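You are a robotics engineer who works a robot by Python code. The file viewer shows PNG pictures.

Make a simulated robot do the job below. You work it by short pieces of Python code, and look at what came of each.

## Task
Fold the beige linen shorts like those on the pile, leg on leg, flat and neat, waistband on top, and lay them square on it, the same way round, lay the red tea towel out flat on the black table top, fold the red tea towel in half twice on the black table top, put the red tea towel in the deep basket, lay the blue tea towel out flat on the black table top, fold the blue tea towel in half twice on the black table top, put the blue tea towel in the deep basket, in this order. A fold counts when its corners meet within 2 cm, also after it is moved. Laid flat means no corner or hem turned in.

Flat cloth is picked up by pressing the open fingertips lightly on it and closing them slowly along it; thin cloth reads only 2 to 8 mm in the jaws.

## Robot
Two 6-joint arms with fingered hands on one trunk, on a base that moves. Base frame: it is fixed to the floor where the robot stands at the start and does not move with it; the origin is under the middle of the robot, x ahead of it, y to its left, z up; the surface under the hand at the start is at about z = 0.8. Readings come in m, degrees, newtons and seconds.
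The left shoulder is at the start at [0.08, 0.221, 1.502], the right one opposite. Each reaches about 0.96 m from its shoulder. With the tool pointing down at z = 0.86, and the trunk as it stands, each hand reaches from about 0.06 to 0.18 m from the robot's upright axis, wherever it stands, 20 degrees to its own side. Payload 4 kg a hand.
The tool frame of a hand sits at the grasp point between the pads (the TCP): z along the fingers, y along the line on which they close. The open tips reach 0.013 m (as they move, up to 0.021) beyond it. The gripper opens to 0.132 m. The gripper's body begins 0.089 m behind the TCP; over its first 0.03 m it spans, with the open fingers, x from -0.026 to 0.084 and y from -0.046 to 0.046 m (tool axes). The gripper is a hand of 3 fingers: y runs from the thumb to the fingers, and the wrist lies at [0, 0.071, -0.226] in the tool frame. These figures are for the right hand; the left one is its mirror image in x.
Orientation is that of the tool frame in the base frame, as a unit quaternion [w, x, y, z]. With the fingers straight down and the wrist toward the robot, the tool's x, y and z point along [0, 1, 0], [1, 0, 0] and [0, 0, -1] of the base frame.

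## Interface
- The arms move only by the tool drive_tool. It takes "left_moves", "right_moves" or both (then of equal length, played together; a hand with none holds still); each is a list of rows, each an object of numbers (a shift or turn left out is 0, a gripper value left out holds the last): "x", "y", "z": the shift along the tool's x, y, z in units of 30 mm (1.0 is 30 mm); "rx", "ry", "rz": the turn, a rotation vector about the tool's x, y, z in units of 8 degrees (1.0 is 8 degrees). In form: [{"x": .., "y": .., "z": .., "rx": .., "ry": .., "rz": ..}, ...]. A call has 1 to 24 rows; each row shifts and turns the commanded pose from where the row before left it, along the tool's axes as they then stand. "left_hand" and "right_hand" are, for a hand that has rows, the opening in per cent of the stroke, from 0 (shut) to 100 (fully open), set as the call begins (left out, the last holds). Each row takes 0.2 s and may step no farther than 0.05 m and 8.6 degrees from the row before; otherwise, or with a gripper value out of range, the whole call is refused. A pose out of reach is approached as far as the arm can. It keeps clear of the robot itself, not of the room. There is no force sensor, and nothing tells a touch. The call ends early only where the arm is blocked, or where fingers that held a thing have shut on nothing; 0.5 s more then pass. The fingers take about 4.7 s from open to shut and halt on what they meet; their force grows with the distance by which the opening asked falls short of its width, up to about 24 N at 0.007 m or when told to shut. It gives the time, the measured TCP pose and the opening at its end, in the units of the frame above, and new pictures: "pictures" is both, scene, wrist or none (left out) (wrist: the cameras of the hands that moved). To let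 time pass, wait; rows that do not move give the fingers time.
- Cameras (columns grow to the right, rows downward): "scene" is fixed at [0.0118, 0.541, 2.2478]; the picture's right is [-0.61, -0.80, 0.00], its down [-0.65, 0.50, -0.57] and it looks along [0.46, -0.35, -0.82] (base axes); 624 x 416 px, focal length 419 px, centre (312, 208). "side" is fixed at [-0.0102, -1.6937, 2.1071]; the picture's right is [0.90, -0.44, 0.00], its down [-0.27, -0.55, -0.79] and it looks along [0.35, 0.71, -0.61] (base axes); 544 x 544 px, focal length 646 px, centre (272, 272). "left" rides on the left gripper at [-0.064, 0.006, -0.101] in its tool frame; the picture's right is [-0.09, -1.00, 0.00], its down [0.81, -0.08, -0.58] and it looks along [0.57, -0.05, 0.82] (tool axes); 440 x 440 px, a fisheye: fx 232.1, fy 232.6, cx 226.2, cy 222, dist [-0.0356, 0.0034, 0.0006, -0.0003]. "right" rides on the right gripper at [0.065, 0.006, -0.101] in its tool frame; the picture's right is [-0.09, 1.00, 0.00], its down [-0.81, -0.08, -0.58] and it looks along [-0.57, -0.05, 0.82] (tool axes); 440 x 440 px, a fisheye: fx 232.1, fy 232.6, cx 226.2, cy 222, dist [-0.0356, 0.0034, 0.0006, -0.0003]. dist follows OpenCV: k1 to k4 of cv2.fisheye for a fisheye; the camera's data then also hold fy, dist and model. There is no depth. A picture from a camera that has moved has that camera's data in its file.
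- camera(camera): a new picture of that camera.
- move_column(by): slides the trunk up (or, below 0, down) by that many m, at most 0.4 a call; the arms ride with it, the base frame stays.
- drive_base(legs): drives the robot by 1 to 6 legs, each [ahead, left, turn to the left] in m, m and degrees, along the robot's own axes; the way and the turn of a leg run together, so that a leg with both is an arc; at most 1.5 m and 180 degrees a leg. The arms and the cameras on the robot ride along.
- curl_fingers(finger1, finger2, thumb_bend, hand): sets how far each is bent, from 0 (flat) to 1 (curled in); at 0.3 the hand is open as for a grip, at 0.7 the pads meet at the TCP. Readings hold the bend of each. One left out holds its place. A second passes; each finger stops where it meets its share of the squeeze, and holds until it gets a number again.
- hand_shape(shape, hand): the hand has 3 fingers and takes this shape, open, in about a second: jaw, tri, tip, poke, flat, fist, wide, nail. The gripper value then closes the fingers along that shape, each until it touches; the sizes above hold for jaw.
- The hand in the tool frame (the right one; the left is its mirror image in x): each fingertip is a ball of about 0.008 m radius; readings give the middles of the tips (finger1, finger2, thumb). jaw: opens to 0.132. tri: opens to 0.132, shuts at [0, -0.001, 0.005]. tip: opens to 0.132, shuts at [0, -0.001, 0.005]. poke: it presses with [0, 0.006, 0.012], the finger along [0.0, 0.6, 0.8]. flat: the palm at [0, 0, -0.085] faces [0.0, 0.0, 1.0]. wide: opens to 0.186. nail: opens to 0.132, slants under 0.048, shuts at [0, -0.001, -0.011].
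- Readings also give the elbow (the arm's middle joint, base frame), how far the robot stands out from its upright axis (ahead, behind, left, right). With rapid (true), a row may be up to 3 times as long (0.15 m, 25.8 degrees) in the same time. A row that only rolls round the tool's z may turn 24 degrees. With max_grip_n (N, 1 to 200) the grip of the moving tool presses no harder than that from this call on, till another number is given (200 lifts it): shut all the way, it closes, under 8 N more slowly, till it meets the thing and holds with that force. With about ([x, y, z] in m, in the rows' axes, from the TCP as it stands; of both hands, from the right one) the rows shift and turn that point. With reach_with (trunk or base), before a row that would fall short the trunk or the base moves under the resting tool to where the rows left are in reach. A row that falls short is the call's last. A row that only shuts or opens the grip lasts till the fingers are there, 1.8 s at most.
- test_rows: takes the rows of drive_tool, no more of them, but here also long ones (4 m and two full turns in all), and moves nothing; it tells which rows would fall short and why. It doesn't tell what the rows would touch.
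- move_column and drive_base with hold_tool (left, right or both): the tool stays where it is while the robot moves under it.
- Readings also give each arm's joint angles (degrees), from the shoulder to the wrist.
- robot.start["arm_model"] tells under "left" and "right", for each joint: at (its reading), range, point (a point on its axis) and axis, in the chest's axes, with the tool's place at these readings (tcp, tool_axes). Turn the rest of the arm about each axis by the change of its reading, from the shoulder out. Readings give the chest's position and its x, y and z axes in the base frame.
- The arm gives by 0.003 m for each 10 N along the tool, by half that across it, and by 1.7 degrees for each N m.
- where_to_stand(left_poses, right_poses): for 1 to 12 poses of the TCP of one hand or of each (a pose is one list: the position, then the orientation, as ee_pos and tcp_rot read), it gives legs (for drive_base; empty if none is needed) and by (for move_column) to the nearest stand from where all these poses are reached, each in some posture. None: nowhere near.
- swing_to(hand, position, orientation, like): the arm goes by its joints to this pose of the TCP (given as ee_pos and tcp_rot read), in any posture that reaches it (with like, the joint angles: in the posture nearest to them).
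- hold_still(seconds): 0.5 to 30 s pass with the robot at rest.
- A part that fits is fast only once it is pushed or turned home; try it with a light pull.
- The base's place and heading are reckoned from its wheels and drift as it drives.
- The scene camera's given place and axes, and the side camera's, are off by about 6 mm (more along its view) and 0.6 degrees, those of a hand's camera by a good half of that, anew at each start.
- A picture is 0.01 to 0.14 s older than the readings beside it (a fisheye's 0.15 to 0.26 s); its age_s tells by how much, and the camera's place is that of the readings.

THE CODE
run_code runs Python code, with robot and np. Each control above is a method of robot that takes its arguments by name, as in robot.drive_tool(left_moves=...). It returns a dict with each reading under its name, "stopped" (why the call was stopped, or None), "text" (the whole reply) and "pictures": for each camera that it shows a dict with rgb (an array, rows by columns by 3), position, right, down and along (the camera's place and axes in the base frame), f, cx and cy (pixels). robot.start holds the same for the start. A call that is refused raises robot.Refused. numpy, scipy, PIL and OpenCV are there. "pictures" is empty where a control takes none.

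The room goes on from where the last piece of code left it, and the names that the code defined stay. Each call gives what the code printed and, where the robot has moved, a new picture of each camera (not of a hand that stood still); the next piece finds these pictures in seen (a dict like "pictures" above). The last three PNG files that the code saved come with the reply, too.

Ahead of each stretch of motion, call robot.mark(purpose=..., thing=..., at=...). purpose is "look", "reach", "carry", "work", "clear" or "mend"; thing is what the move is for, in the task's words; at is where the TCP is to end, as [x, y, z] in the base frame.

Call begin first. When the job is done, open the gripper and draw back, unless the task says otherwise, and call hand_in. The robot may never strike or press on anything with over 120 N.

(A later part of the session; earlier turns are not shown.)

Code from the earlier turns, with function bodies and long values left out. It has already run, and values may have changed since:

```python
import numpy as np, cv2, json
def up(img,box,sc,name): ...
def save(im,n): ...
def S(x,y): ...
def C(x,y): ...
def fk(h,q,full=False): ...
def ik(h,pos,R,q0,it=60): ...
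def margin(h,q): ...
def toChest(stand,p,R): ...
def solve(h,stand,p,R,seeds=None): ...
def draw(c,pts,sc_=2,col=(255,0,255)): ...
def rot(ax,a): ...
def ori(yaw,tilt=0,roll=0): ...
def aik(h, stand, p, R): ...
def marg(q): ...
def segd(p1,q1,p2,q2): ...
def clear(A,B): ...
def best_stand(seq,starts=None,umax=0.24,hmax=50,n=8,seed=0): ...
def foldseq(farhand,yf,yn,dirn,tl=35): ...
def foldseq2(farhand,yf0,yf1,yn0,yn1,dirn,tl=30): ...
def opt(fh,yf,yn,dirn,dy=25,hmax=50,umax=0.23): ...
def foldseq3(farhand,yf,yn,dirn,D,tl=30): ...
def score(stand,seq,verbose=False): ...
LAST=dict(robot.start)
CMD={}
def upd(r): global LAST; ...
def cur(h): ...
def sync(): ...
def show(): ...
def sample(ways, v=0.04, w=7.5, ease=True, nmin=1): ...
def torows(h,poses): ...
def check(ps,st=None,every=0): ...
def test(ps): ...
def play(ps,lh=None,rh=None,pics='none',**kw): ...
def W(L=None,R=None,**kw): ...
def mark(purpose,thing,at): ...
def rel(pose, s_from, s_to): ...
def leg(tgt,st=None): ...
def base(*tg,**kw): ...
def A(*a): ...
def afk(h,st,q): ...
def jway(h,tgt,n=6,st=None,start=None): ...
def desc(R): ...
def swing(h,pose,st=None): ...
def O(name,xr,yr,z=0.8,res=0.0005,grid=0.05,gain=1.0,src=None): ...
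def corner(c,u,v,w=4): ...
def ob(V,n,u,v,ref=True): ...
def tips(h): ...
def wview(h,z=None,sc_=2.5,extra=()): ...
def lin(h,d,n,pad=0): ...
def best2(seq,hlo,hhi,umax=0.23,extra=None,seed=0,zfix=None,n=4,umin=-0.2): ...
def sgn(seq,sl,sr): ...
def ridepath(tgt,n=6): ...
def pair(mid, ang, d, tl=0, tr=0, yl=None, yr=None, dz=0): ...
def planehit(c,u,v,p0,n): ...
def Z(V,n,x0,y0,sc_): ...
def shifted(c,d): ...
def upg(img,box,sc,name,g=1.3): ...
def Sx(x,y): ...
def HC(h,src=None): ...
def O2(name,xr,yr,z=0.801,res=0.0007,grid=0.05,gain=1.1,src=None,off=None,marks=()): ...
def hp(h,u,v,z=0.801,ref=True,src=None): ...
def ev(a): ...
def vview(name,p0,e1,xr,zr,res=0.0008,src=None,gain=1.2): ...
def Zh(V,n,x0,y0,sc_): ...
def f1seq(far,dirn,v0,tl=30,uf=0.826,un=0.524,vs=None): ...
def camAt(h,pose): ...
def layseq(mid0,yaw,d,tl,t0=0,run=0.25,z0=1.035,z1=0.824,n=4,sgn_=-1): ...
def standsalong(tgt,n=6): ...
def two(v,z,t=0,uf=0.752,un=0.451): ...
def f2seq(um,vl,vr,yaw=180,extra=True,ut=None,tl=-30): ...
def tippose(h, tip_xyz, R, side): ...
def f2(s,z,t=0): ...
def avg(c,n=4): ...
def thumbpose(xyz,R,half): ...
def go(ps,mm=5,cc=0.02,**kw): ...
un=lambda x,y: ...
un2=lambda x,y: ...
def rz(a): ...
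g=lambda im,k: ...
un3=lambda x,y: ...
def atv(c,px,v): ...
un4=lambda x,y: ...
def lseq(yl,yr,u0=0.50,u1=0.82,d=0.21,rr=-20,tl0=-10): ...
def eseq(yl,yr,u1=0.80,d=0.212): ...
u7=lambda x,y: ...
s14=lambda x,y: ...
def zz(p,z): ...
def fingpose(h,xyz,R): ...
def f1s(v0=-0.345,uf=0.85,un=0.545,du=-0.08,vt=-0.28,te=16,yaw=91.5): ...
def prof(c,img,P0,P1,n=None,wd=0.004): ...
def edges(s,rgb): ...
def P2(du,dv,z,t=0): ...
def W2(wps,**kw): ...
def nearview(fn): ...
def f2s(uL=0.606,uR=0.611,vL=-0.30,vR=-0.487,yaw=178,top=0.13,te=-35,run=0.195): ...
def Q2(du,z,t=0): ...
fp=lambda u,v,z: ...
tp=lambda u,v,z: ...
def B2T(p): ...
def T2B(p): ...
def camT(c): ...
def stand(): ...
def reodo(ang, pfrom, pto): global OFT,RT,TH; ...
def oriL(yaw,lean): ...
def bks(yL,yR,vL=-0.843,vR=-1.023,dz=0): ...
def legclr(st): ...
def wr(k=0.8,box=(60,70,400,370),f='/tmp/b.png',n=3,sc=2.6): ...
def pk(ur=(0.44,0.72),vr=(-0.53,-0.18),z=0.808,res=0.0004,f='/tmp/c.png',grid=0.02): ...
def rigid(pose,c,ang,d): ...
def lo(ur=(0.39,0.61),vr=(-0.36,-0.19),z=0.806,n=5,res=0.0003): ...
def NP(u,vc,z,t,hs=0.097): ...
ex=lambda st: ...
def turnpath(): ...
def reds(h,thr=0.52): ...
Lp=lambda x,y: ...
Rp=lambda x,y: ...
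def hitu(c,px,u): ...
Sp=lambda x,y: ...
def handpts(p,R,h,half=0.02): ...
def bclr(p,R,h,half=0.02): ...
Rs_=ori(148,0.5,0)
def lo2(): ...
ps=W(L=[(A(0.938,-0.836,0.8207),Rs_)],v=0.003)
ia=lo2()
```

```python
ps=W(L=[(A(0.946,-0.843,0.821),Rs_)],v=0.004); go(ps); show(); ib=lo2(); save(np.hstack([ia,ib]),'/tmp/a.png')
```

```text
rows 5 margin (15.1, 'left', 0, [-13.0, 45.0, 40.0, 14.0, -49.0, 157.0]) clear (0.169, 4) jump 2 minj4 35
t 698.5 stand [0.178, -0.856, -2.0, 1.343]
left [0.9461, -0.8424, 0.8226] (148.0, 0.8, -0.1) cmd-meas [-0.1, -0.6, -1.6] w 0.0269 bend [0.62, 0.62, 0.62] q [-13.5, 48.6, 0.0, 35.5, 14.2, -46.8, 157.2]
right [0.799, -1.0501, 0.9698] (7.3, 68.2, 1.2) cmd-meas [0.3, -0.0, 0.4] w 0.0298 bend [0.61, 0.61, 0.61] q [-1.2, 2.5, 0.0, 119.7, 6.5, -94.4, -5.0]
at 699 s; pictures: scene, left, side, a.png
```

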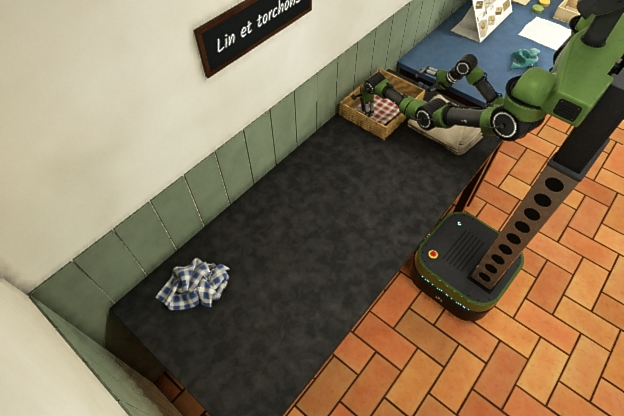

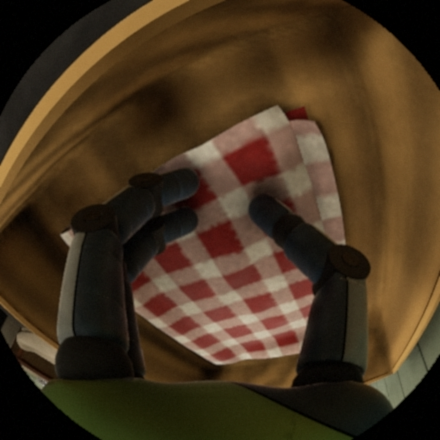

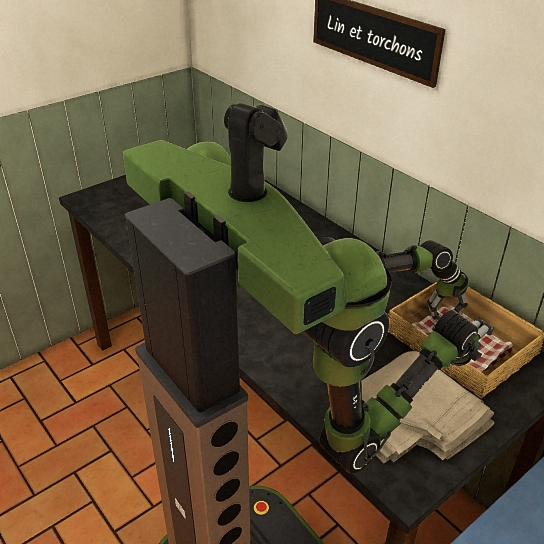

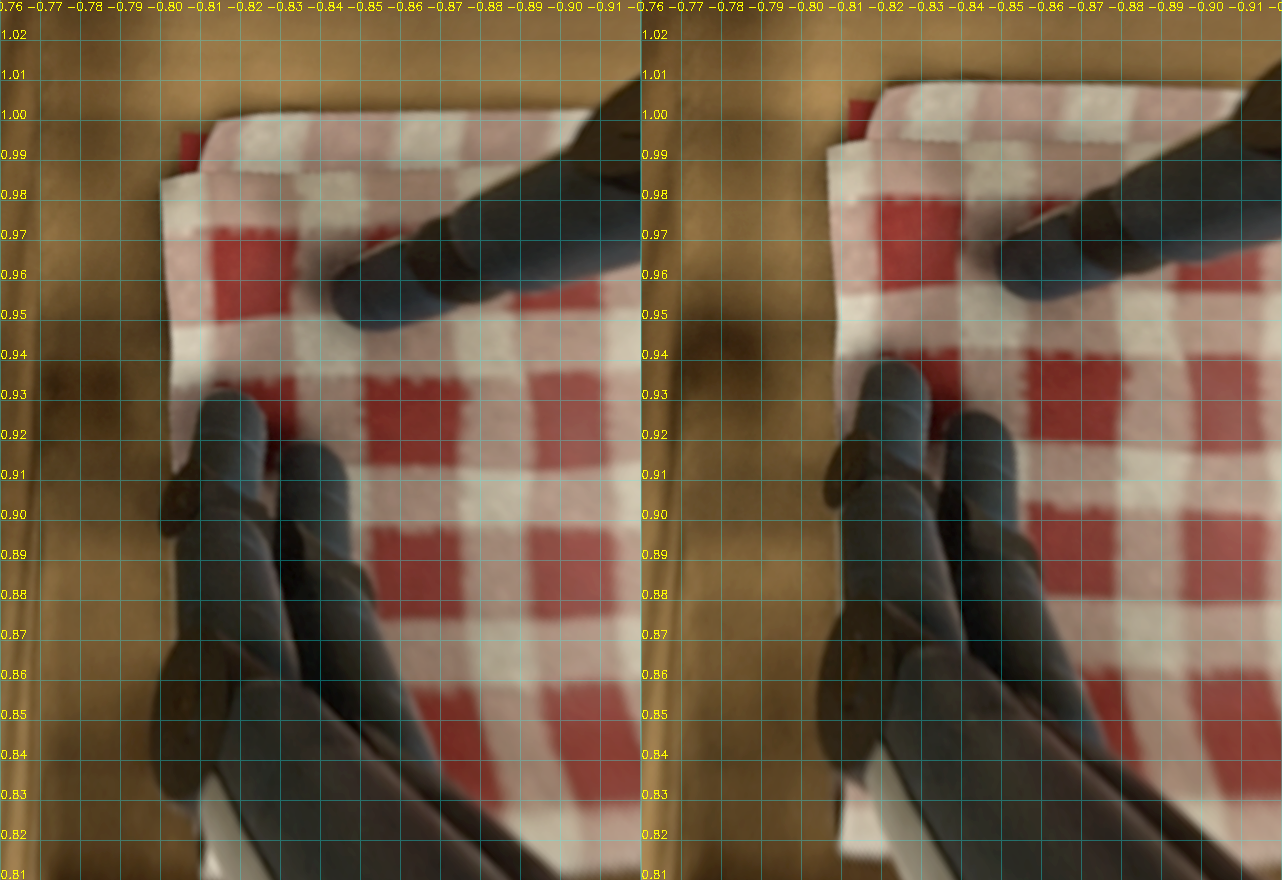

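```python
ps=W(L=[(A(0.917,-0.847,0.8205),Rs_)],v=0.007); go(ps)
Rt_=ori(150,5.0,0)
ps=W(L=[(A(0.917,-0.847,0.838),Rs_),(A(0.94,-0.84,0.85),ori(149,3,0)),(A(0.962,-0.831,0.845),Rt_)],v=0.014); print(bclr(A(0.966,-0.829,0.821),Rt_,'left',0.014)); go(ps,lh=9); show()
ia=lo2(); save(ia,'/tmp/a.png'); up(g(seen['left']['rgb'],0.7),(40,60,400,330),3.5,'/tmp/b.png')
```

```text
rows 6 margin (12.0, 'left', 5, [-14.0, 40.0, 50.0, 12.0, -52.0, 160.0]) clear (0.15, 5) jump 4 minj4 37
{'wall': np.float64(0.021), 'far': np.float64(0.014), 'near': np.float64(0.134), 'left': np.float64(0.014), 'right': np.float64(0.226)}
rows 7 margin (-0.8, 'left', 6, [-12.0, 61.0, 13.0, 13.0, -42.0, 157.0]) clear (0.15, 1) jump 11 minj4 13
Traceback (most recent call last):
  File "code341", line 3, in <module>
    ps=W(L=[(A(0.917,-0.847,0.838),Rs_),(A(0.94,-0.84,0.85),ori(149,3,0)),(A(0.962,-0.831,0.845),Rt_)],v=0.014); print(bclr(A(0.966,-0.829,0.821),Rt_,'left',0.014)); go(ps,lh=9); show()
                                                                                                                                                                      ~~^^^^^^^^^
  File "code188", line 4, in go
    if m[0]<mm or m[1]<cc: raise RuntimeError('path not OK %s'%(m,))
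                           ^^^^^^^^^^^^^^^^^^^^^^^^^^^^^^^^^^^^^^^^^
RuntimeError: path not OK (-0.8, 0.15, np.float64(11.253243385910423))
at 700 s; pictures: scene, left, side
```

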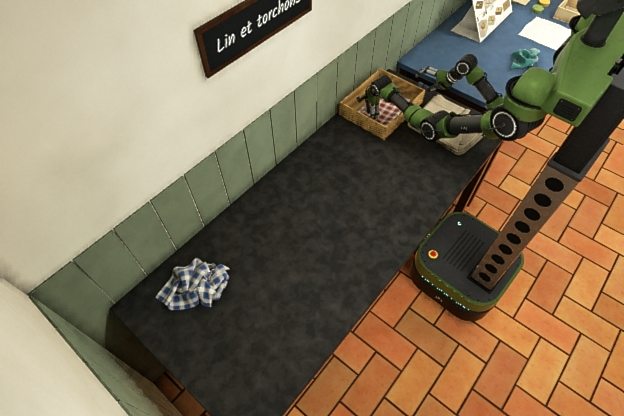

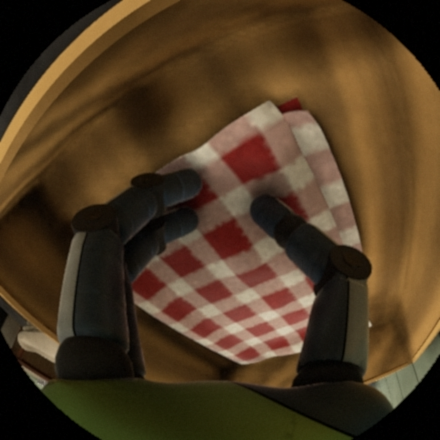

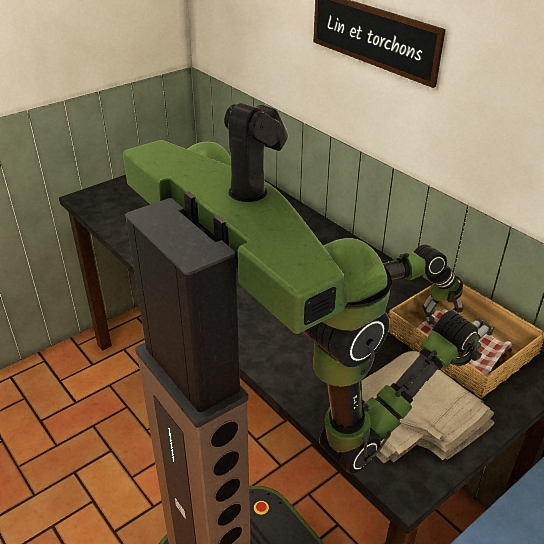

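```python
ps=W(L=[(A(0.917,-0.847,0.838),Rs_),(A(0.918,-0.826,0.852),ori(150,4,0))],v=0.012); go(ps,lh=9)
st=stand(); base((st[0]+0.042,st[1],st[2])); show(); print(legclr(stand()))
ia=lo2(); save(ia,'/tmp/a.png'); up(g(seen['left']['rgb'],0.7),(40,60,400,330),3.5,'/tmp/b.png')
```

```text
rows 6 margin (9.4, 'left', 5, [-13.0, 42.0, 53.0, 10.0, -60.0, 163.0]) clear (0.15, 1) jump 2 minj4 51
legs [[0.042, 0.0015, 0.0]] -> [0.222, -0.85, -1.9, 1.343]
t 703.7 stand [0.222, -0.85, -1.9, 1.343]
left [0.9589, -0.8262, 0.852] (149.9, 3.8, 0.2) cmd-meas [0.0, 0.0, 0.0] w 0.0114 bend [0.66, 0.66, 0.66] q [-13.2, 41.9, 0.0, 53.5, 10.3, -60.6, 162.7]
right [0.8399, -1.0497, 0.9697] (7.3, 68.2, 1.2) cmd-meas [0.0, 0.0, 0.0] w 0.0298 bend [0.61, 0.61, 0.61] q [-1.3, 2.5, 0.0, 119.8, 6.5, -94.5, -5.0]
0.060871359247477164
at 704 s; pictures: scene, right, left, side, a.png, b.png
```

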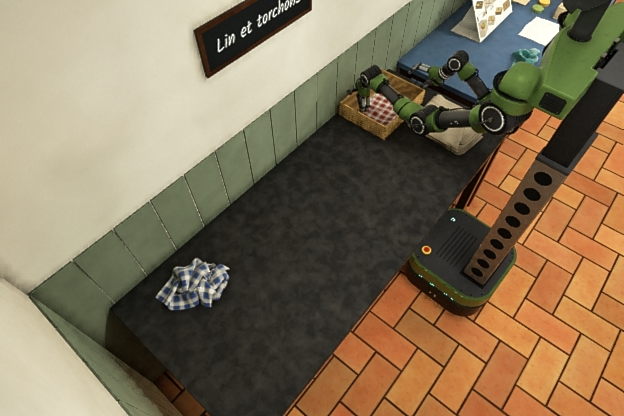

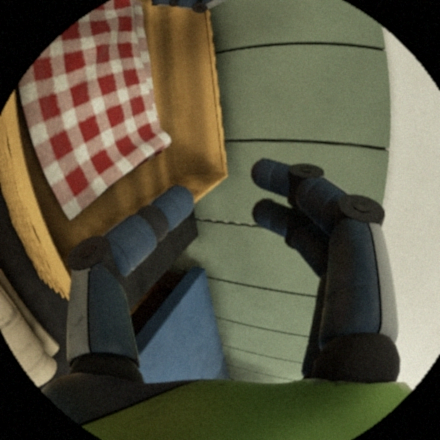

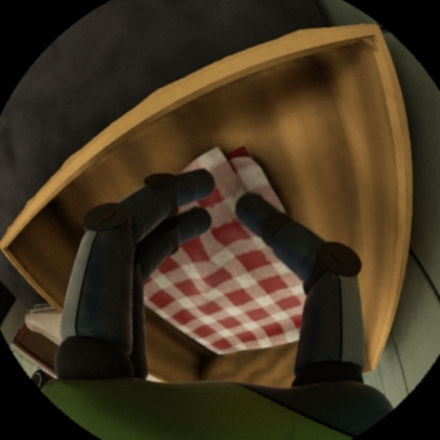

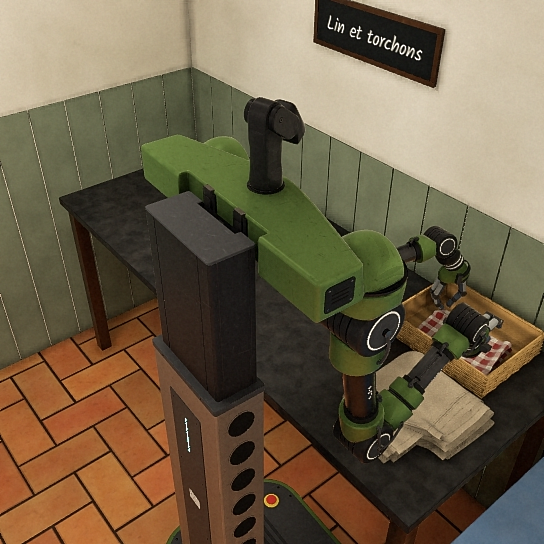

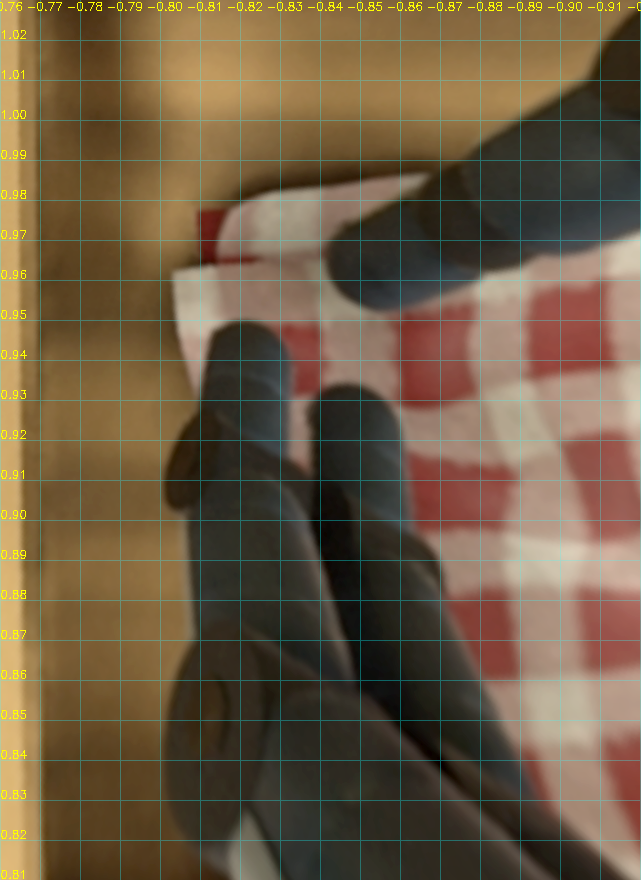

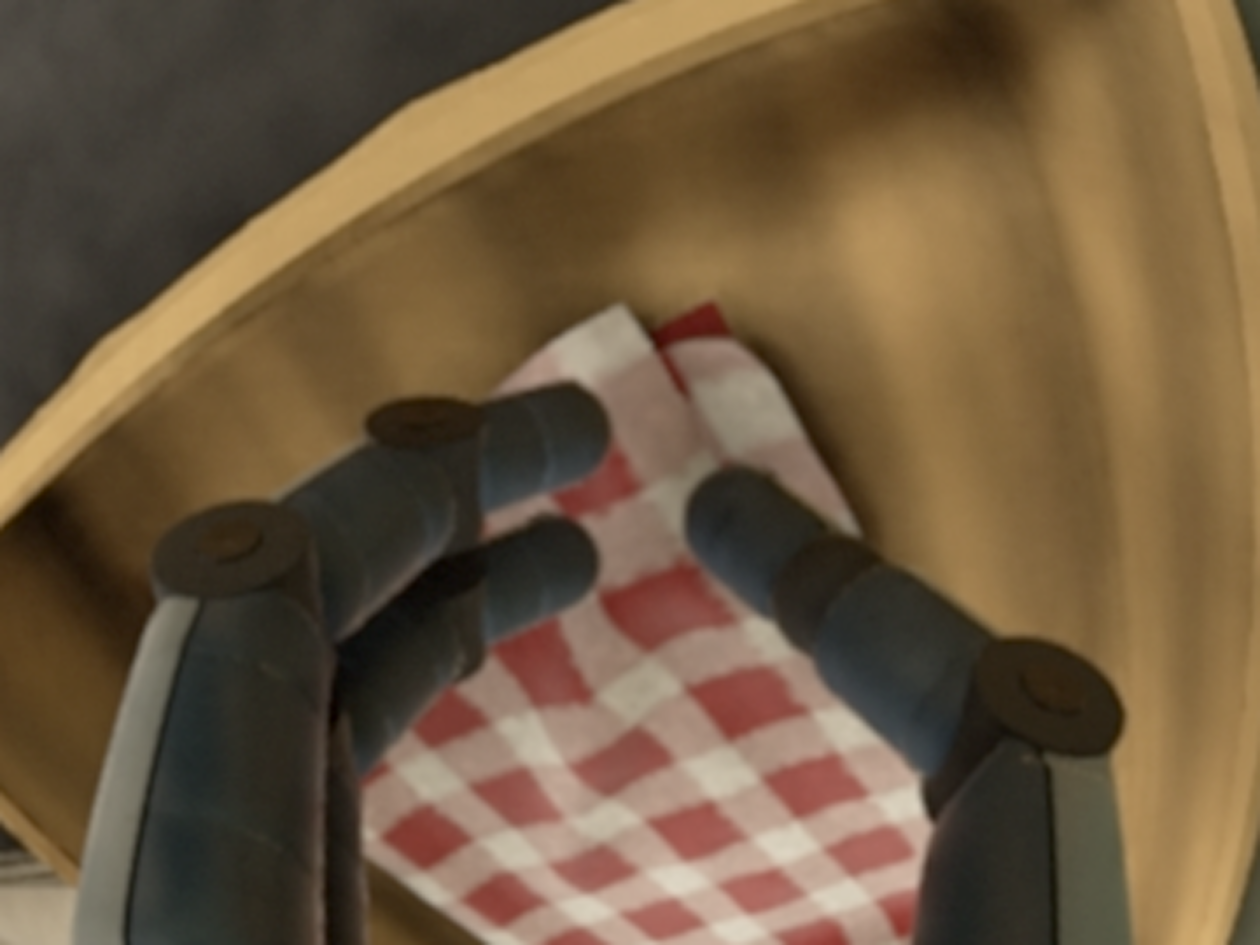

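```python
Rt_=ori(151,5.0,0)
ps=W(L=[(A(0.965,-0.8255,0.836),Rt_),(A(0.9655,-0.8255,0.8205),Rt_)],v=0.009); print(bclr(*ps['left'][-1],'left',0.015)); go(ps,lh=12); show(); print(tips('left').round(4))
def lo3(): 
    avg('left',6); return g(O2('left',(0.88,1.01),(-0.89,-0.78),z=0.811,res=0.00017,grid=0.01),0.6)
ia=lo3()
upd(robot.curl_fingers(finger1=0.715,finger2=0.735,hand='left')); print(tips('left').round(4),LAST['left_bend'])
ib=lo3(); save(np.hstack([ia,ib]),'/tmp/a.png'); up(g(seen['left']['rgb'],0.6),(100,100,340,300),5,'/tmp/b.png')
```

```text
{'wall': np.float64(0.022), 'far': np.float64(0.014), 'near': np.float64(0.133), 'left': np.float64(0.011), 'right': np.float64(0.23)}
rows 6 margin (8.3, 'left', 2, [-14.0, 44.0, 46.0, 9.0, -56.0, 164.0]) clear (0.17, 0) jump 3 minj4 42
t 705.3 stand [0.222, -0.85, -1.9, 1.343]
left [0.9662, -0.8258, 0.8217] (150.8, 5.1, -0.1) cmd-meas [-0.7, 0.3, -1.2] w 0.0154 bend [0.65, 0.65, 0.65] q [-13.3, 45.2, 0.0, 42.5, 9.8, -53.8, 162.6]
right [0.8402, -1.0497, 0.9698] (7.3, 68.2, 1.2) cmd-meas [-0.3, -0.1, -0.1] w 0.0298 bend [0.61, 0.61, 0.61] q [-1.3, 2.5, 0.0, 119.8, 6.5, -94.5, -5.0]
[[ 0.9577 -0.807   0.818 ]
 [ 0.9465 -0.8289  0.8181]
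 [ 0.9808 -0.8347  0.8163]]
[[ 0.9653 -0.812   0.8169]
 [ 0.9566 -0.8343  0.8189]
 [ 0.9796 -0.8337  0.8159]] [0.71, 0.72, 0.65]
at 706 s; pictures: scene, left, side, a.png, b.png
```

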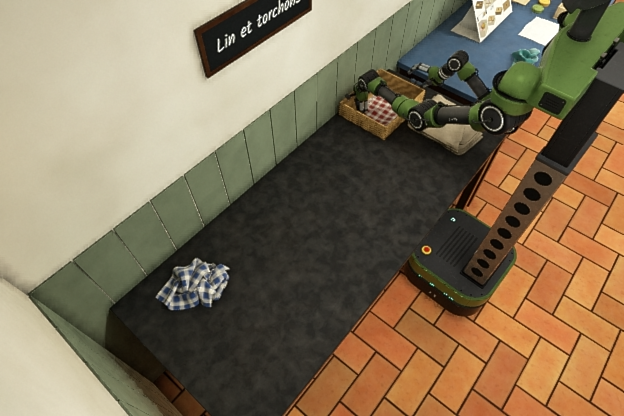

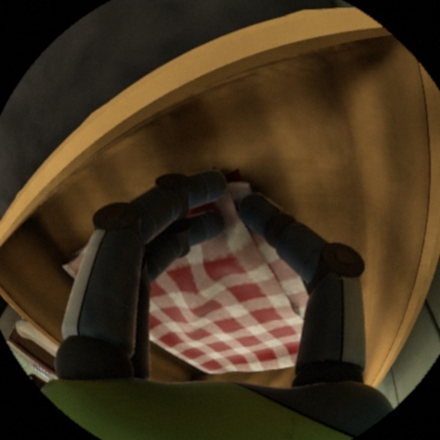

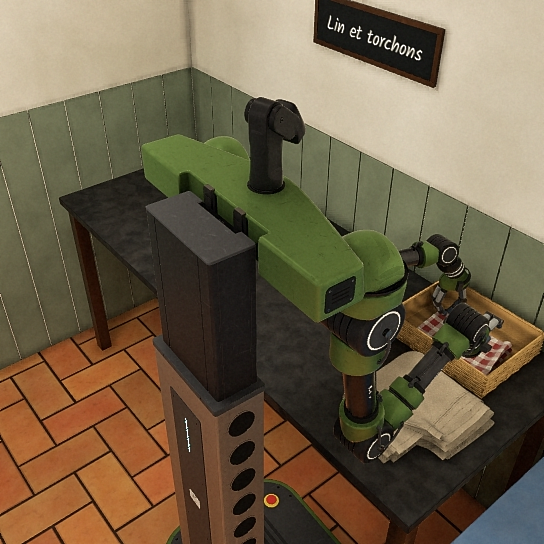

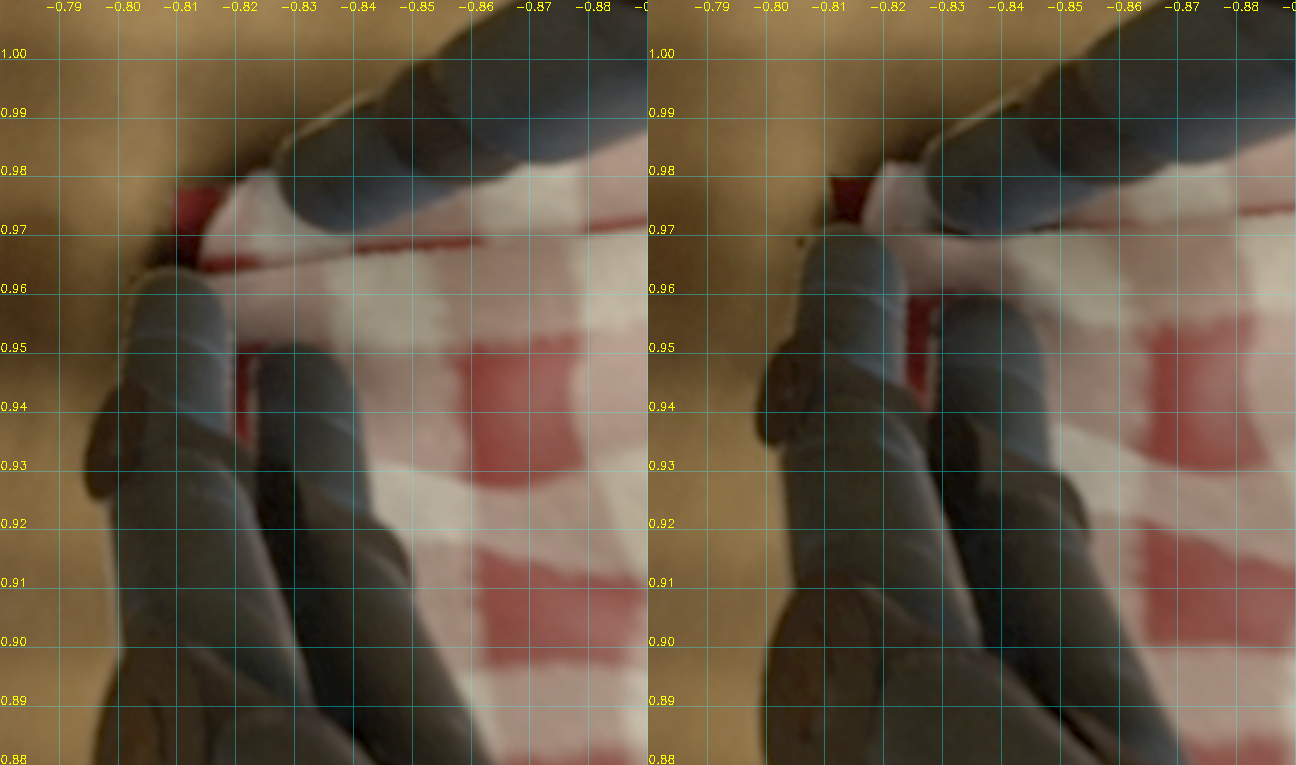

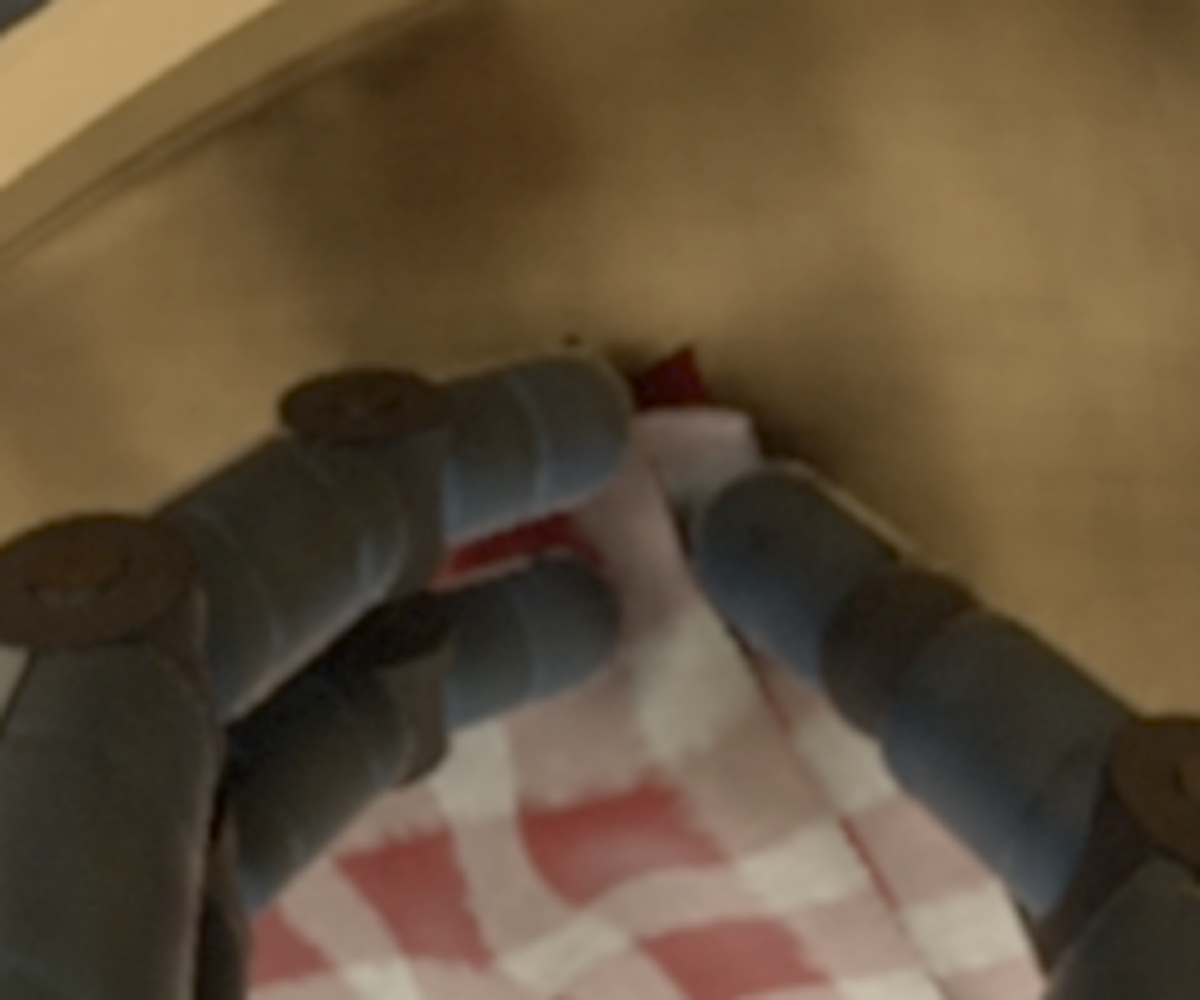

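```python
upd(robot.hold_still(seconds=3))
pl,Rl=CMD['left']
go({'left':[(pl+A(0,0,dz),Rl) for dz in(0.0015,0.003,0.008,0.016,0.024)]})
ps=W(L=[(A(0.945,-0.835,0.86),ori(148,0,0))],v=0.015); go(ps,lh=25); show()
ia=lo3(); save(ia,'/tmp/a.png'); up(g(seen['left']['rgb'],0.7),(40,60,400,380),3.2,'/tmp/b.png'); print(HC('left')['position'])
```

```text
rows 5 margin (8.0, 'left', 4, [-14.0, 44.0, 48.0, 9.0, -58.0, 164.0]) clear (0.172, 0) jump 2 minj4 42
rows 4 margin (8.3, 'left', 0, [-14.0, 42.0, 51.0, 9.0, -59.0, 164.0]) clear (0.155, 3) jump 6 minj4 51
t 712.2 stand [0.222, -0.85, -1.9, 1.343]
left [0.9456, -0.8352, 0.8598] (147.9, 0.0, 0.0) cmd-meas [-0.6, 0.2, 0.2] w 0.0333 bend [0.6, 0.6, 0.6] q [-13.8, 36.6, 0.0, 63.6, 11.9, -61.7, 161.6]
right [0.8405, -1.0497, 0.9695] (7.3, 68.2, 1.2) cmd-meas [-0.6, -0.0, 0.2] w 0.0298 bend [0.61, 0.61, 0.61] q [-1.3, 2.5, 0.0, 119.8, 6.5, -94.5, -5.0]
[ 0.97601789 -0.77851999  0.96109104]
at 712 s; pictures: scene, left, side, a.png, b.png
```

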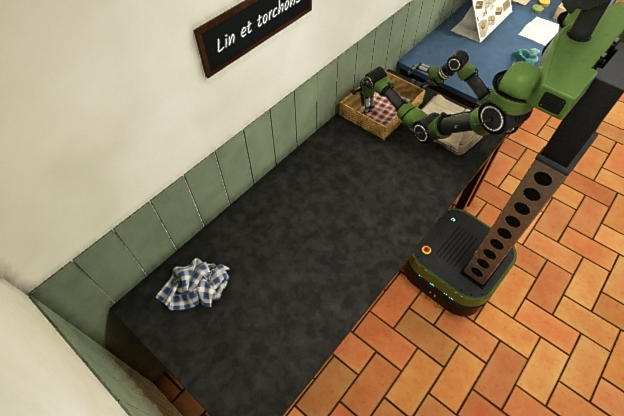

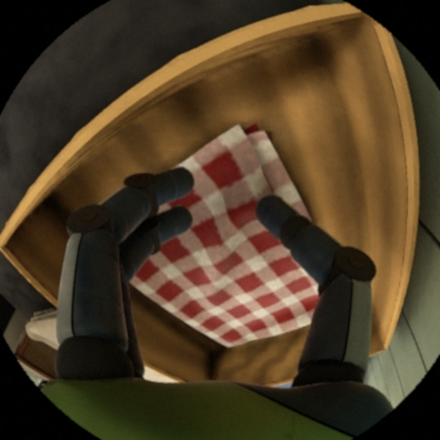

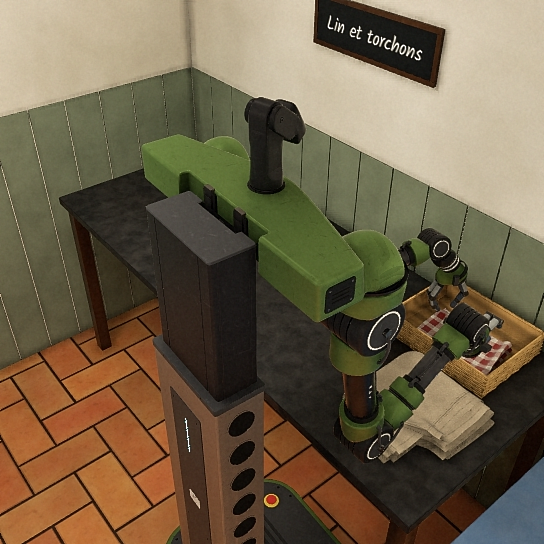

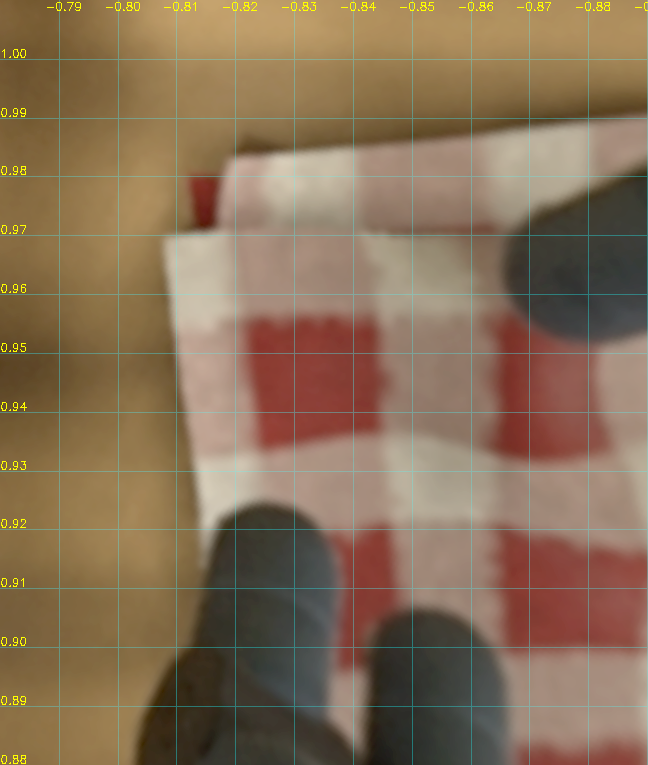

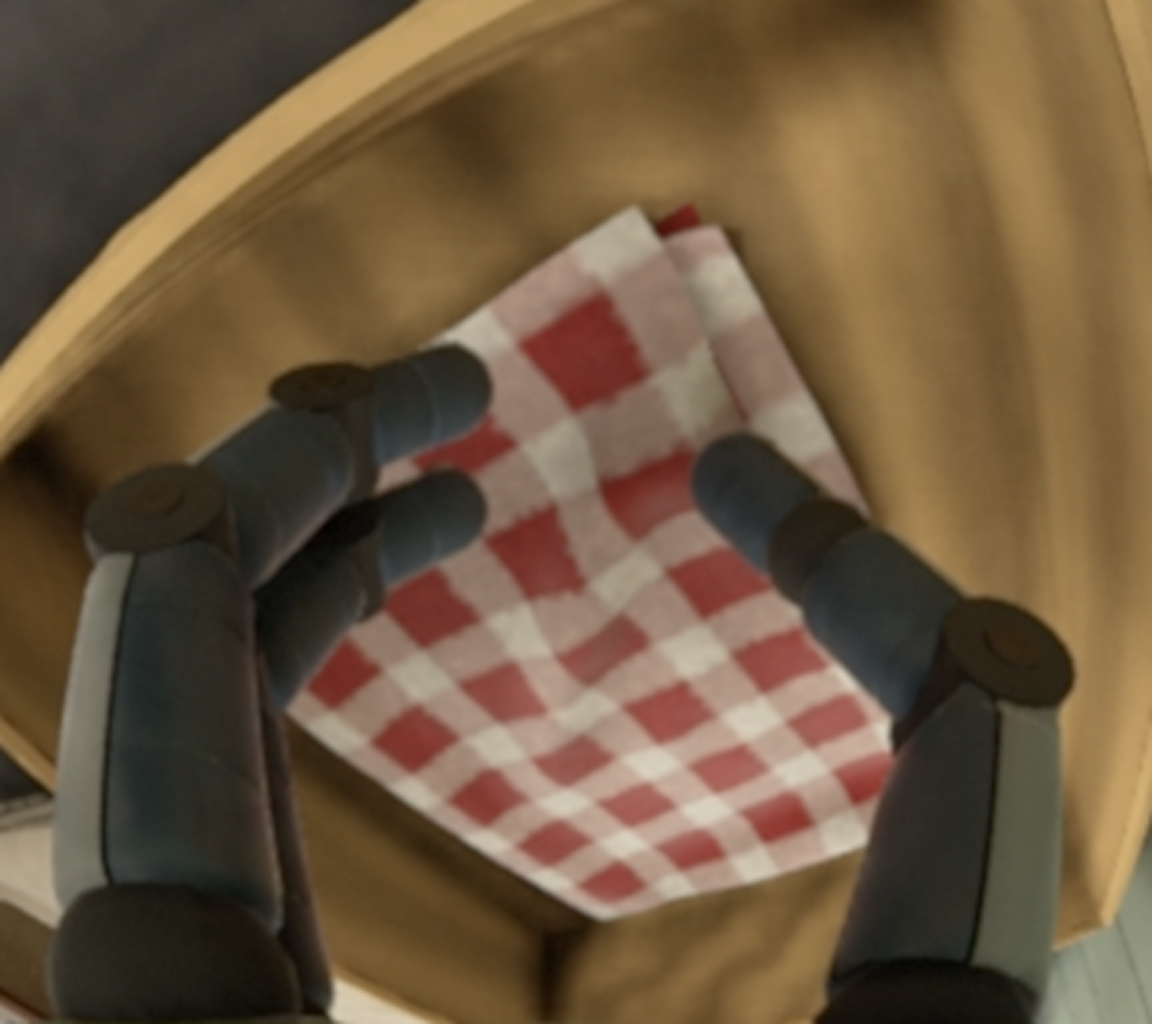

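```python
Rt_=ori(150,5.5,0)
ps=W(L=[(A(0.969,-0.8295,0.838),Rt_),(A(0.9715,-0.8295,0.8205),Rt_)],v=0.01); print(bclr(*ps['left'][-1],'left',0.015)); go(ps,lh=11); show(); print(tips('left').round(4))
ia=lo3()
upd(robot.curl_fingers(finger1=0.735,finger2=0.745,hand='left')); print(tips('left').round(4),LAST['left_bend'])
ib=lo3(); save(np.hstack([ia,ib]),'/tmp/a.png'); up(g(seen['left']['rgb'],0.6),(100,100,340,300),5,'/tmp/b.png')
```

```text
{'wall': np.float64(0.014), 'far': np.float64(0.007), 'near': np.float64(0.14), 'left': np.float64(0.014), 'right': np.float64(0.225)}
rows 7 margin (9.5, 'left', 3, [-14.0, 45.0, 44.0, 10.0, -56.0, 163.0]) clear (0.157, 0) jump 7 minj4 37
t 713.9 stand [0.222, -0.85, -1.9, 1.343]
left [0.9723, -0.8297, 0.8214] (149.8, 5.5, -0.0) cmd-meas [-0.8, 0.2, -0.9] w 0.015 bend [0.66, 0.66, 0.65] q [-13.5, 48.1, 0.0, 37.2, 10.5, -52.0, 161.1]
right [0.8401, -1.0498, 0.9698] (7.3, 68.2, 1.2) cmd-meas [-0.2, 0.0, -0.1] w 0.0298 bend [0.61, 0.61, 0.61] q [-1.3, 2.4, 0.0, 119.8, 6.5, -94.5, -5.0]
[[ 0.965  -0.8112  0.8172]
 [ 0.9528 -0.8321  0.8185]
 [ 0.9858 -0.8373  0.8158]]
[[ 0.9759 -0.8184  0.819 ]
 [ 0.9658 -0.84    0.8196]
 [ 0.9853 -0.838   0.8168]] [0.73, 0.74, 0.65]
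at 715 s; pictures: scene, left, side, a.png, b.png
```

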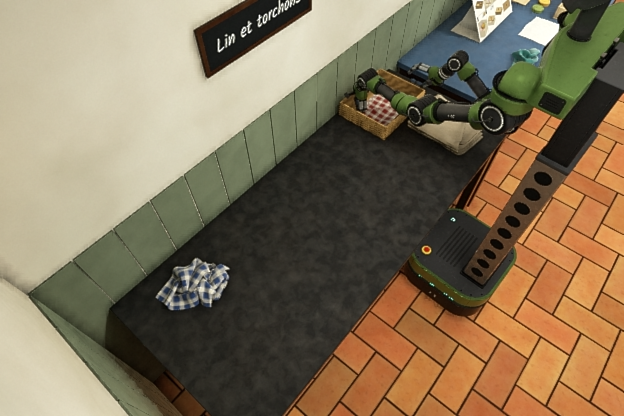

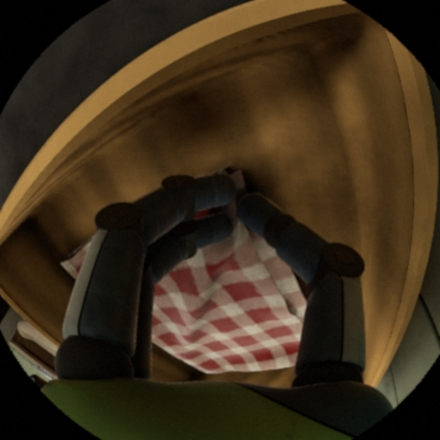

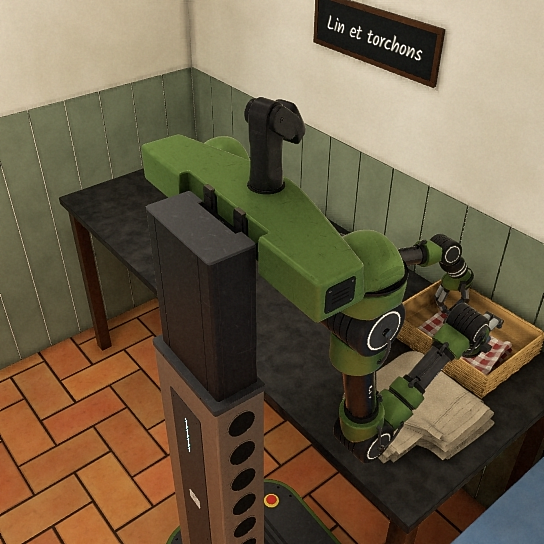

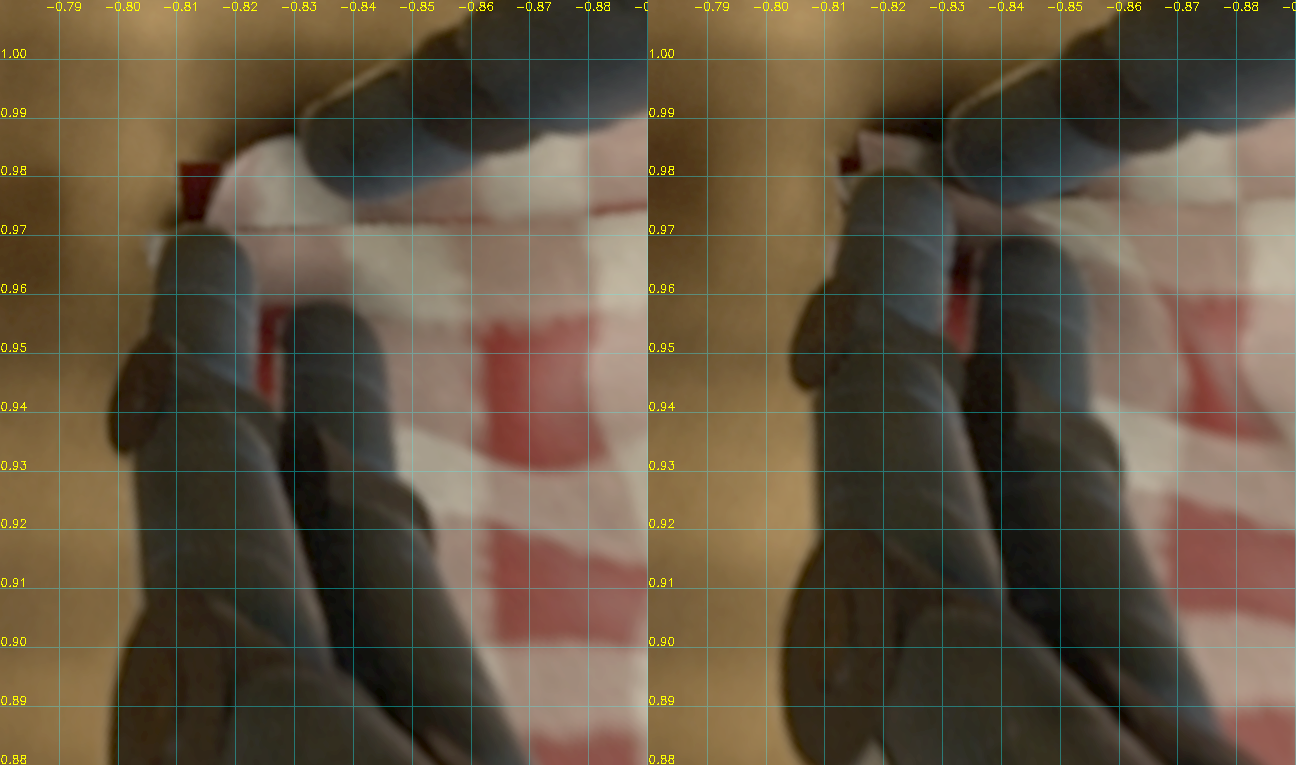

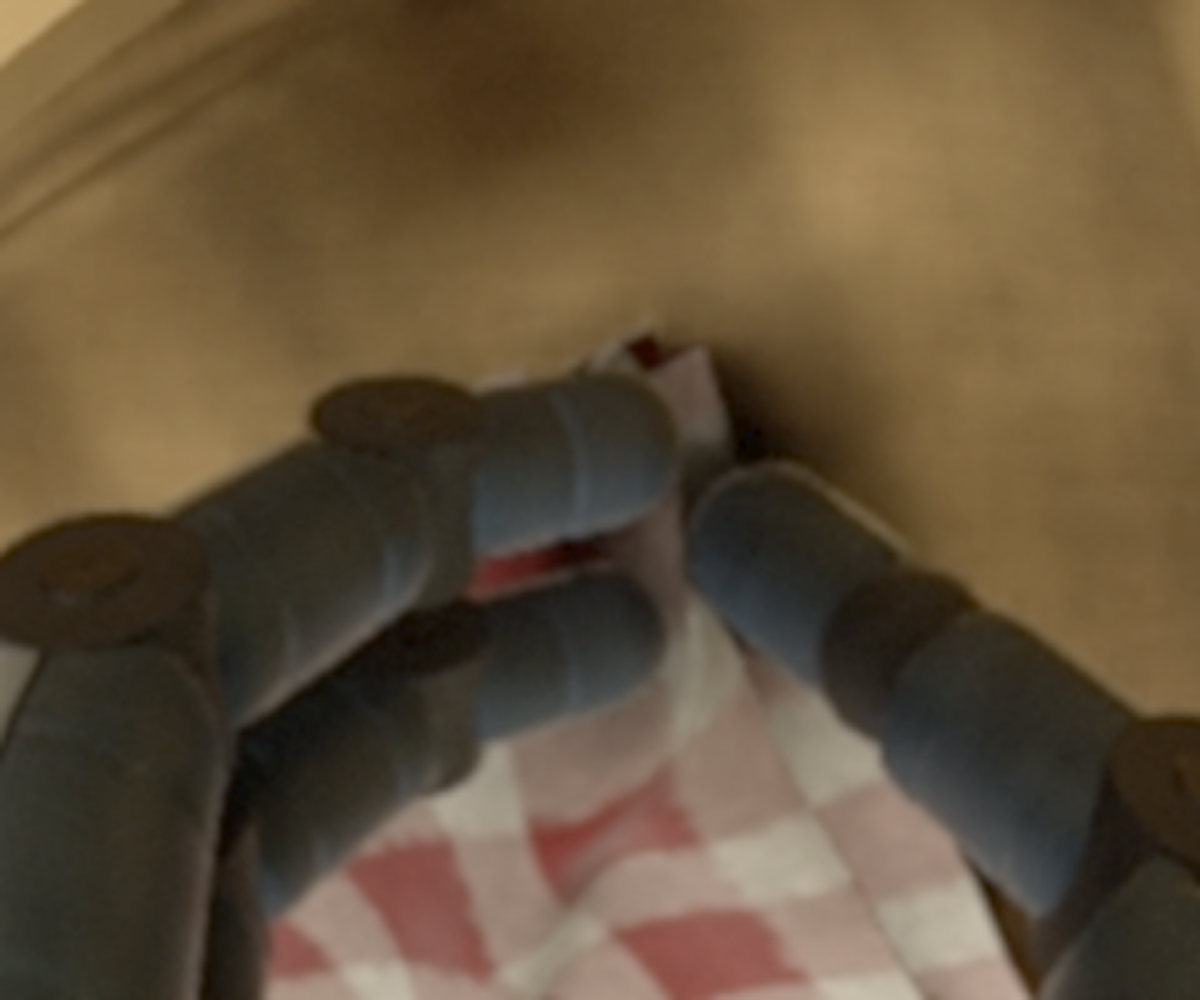

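```python
upd(robot.hold_still(seconds=4))
pl,Rl=CMD['left']
go({'left':[(pl+A(0,0,dz),Rl) for dz in(0.0015,0.003,0.008,0.016,0.024)]})
mark('clear','red tea towel',(0.935,-0.84,0.875))
ps=W(L=[(A(0.94,-0.838,0.868),ori(146,0,0))],v=0.015); go(ps,lh=25); show()
ia=lo3(); save(ia,'/tmp/a.png'); up(g(seen['left']['rgb'],0.7),(40,60,400,380),3.2,'/tmp/b.png'); print(HC('left')['position'])
avg('right',6); save(g(O2('right',(0.79,1.04),(-1.10,-0.88),z=0.815,res=0.0003,grid=0.02),0.7),'/tmp/c.png')
```

```text
rows 5 margin (9.2, 'left', 4, [-14.0, 47.0, 43.0, 10.0, -57.0, 163.0]) clear (0.172, 2) jump 2 minj4 37
rows 5 margin (9.5, 'left', 0, [-14.0, 45.0, 47.0, 10.0, -58.0, 162.0]) clear (0.151, 4) jump 7 minj4 47
t 722.0 stand [0.222, -0.85, -1.9, 1.343]
left [0.9409, -0.8379, 0.868] (145.7, 0.1, -0.2) cmd-meas [-0.9, -0.1, 0.0] w 0.033 bend [0.6, 0.6, 0.6] q [-14.1, 36.2, 0.0, 65.7, 12.7, -63.8, 160.0]
right [0.8404, -1.0497, 0.9696] (7.3, 68.2, 1.2) cmd-meas [-0.5, -0.0, 0.1] w 0.0298 bend [0.61, 0.61, 0.61] q [-1.3, 2.5, 0.0, 119.8, 6.5, -94.5, -5.0]
[ 0.97322215 -0.78272726  0.96958534]
at 722 s; pictures: scene, left, side, a.png, b.png, c.png
```

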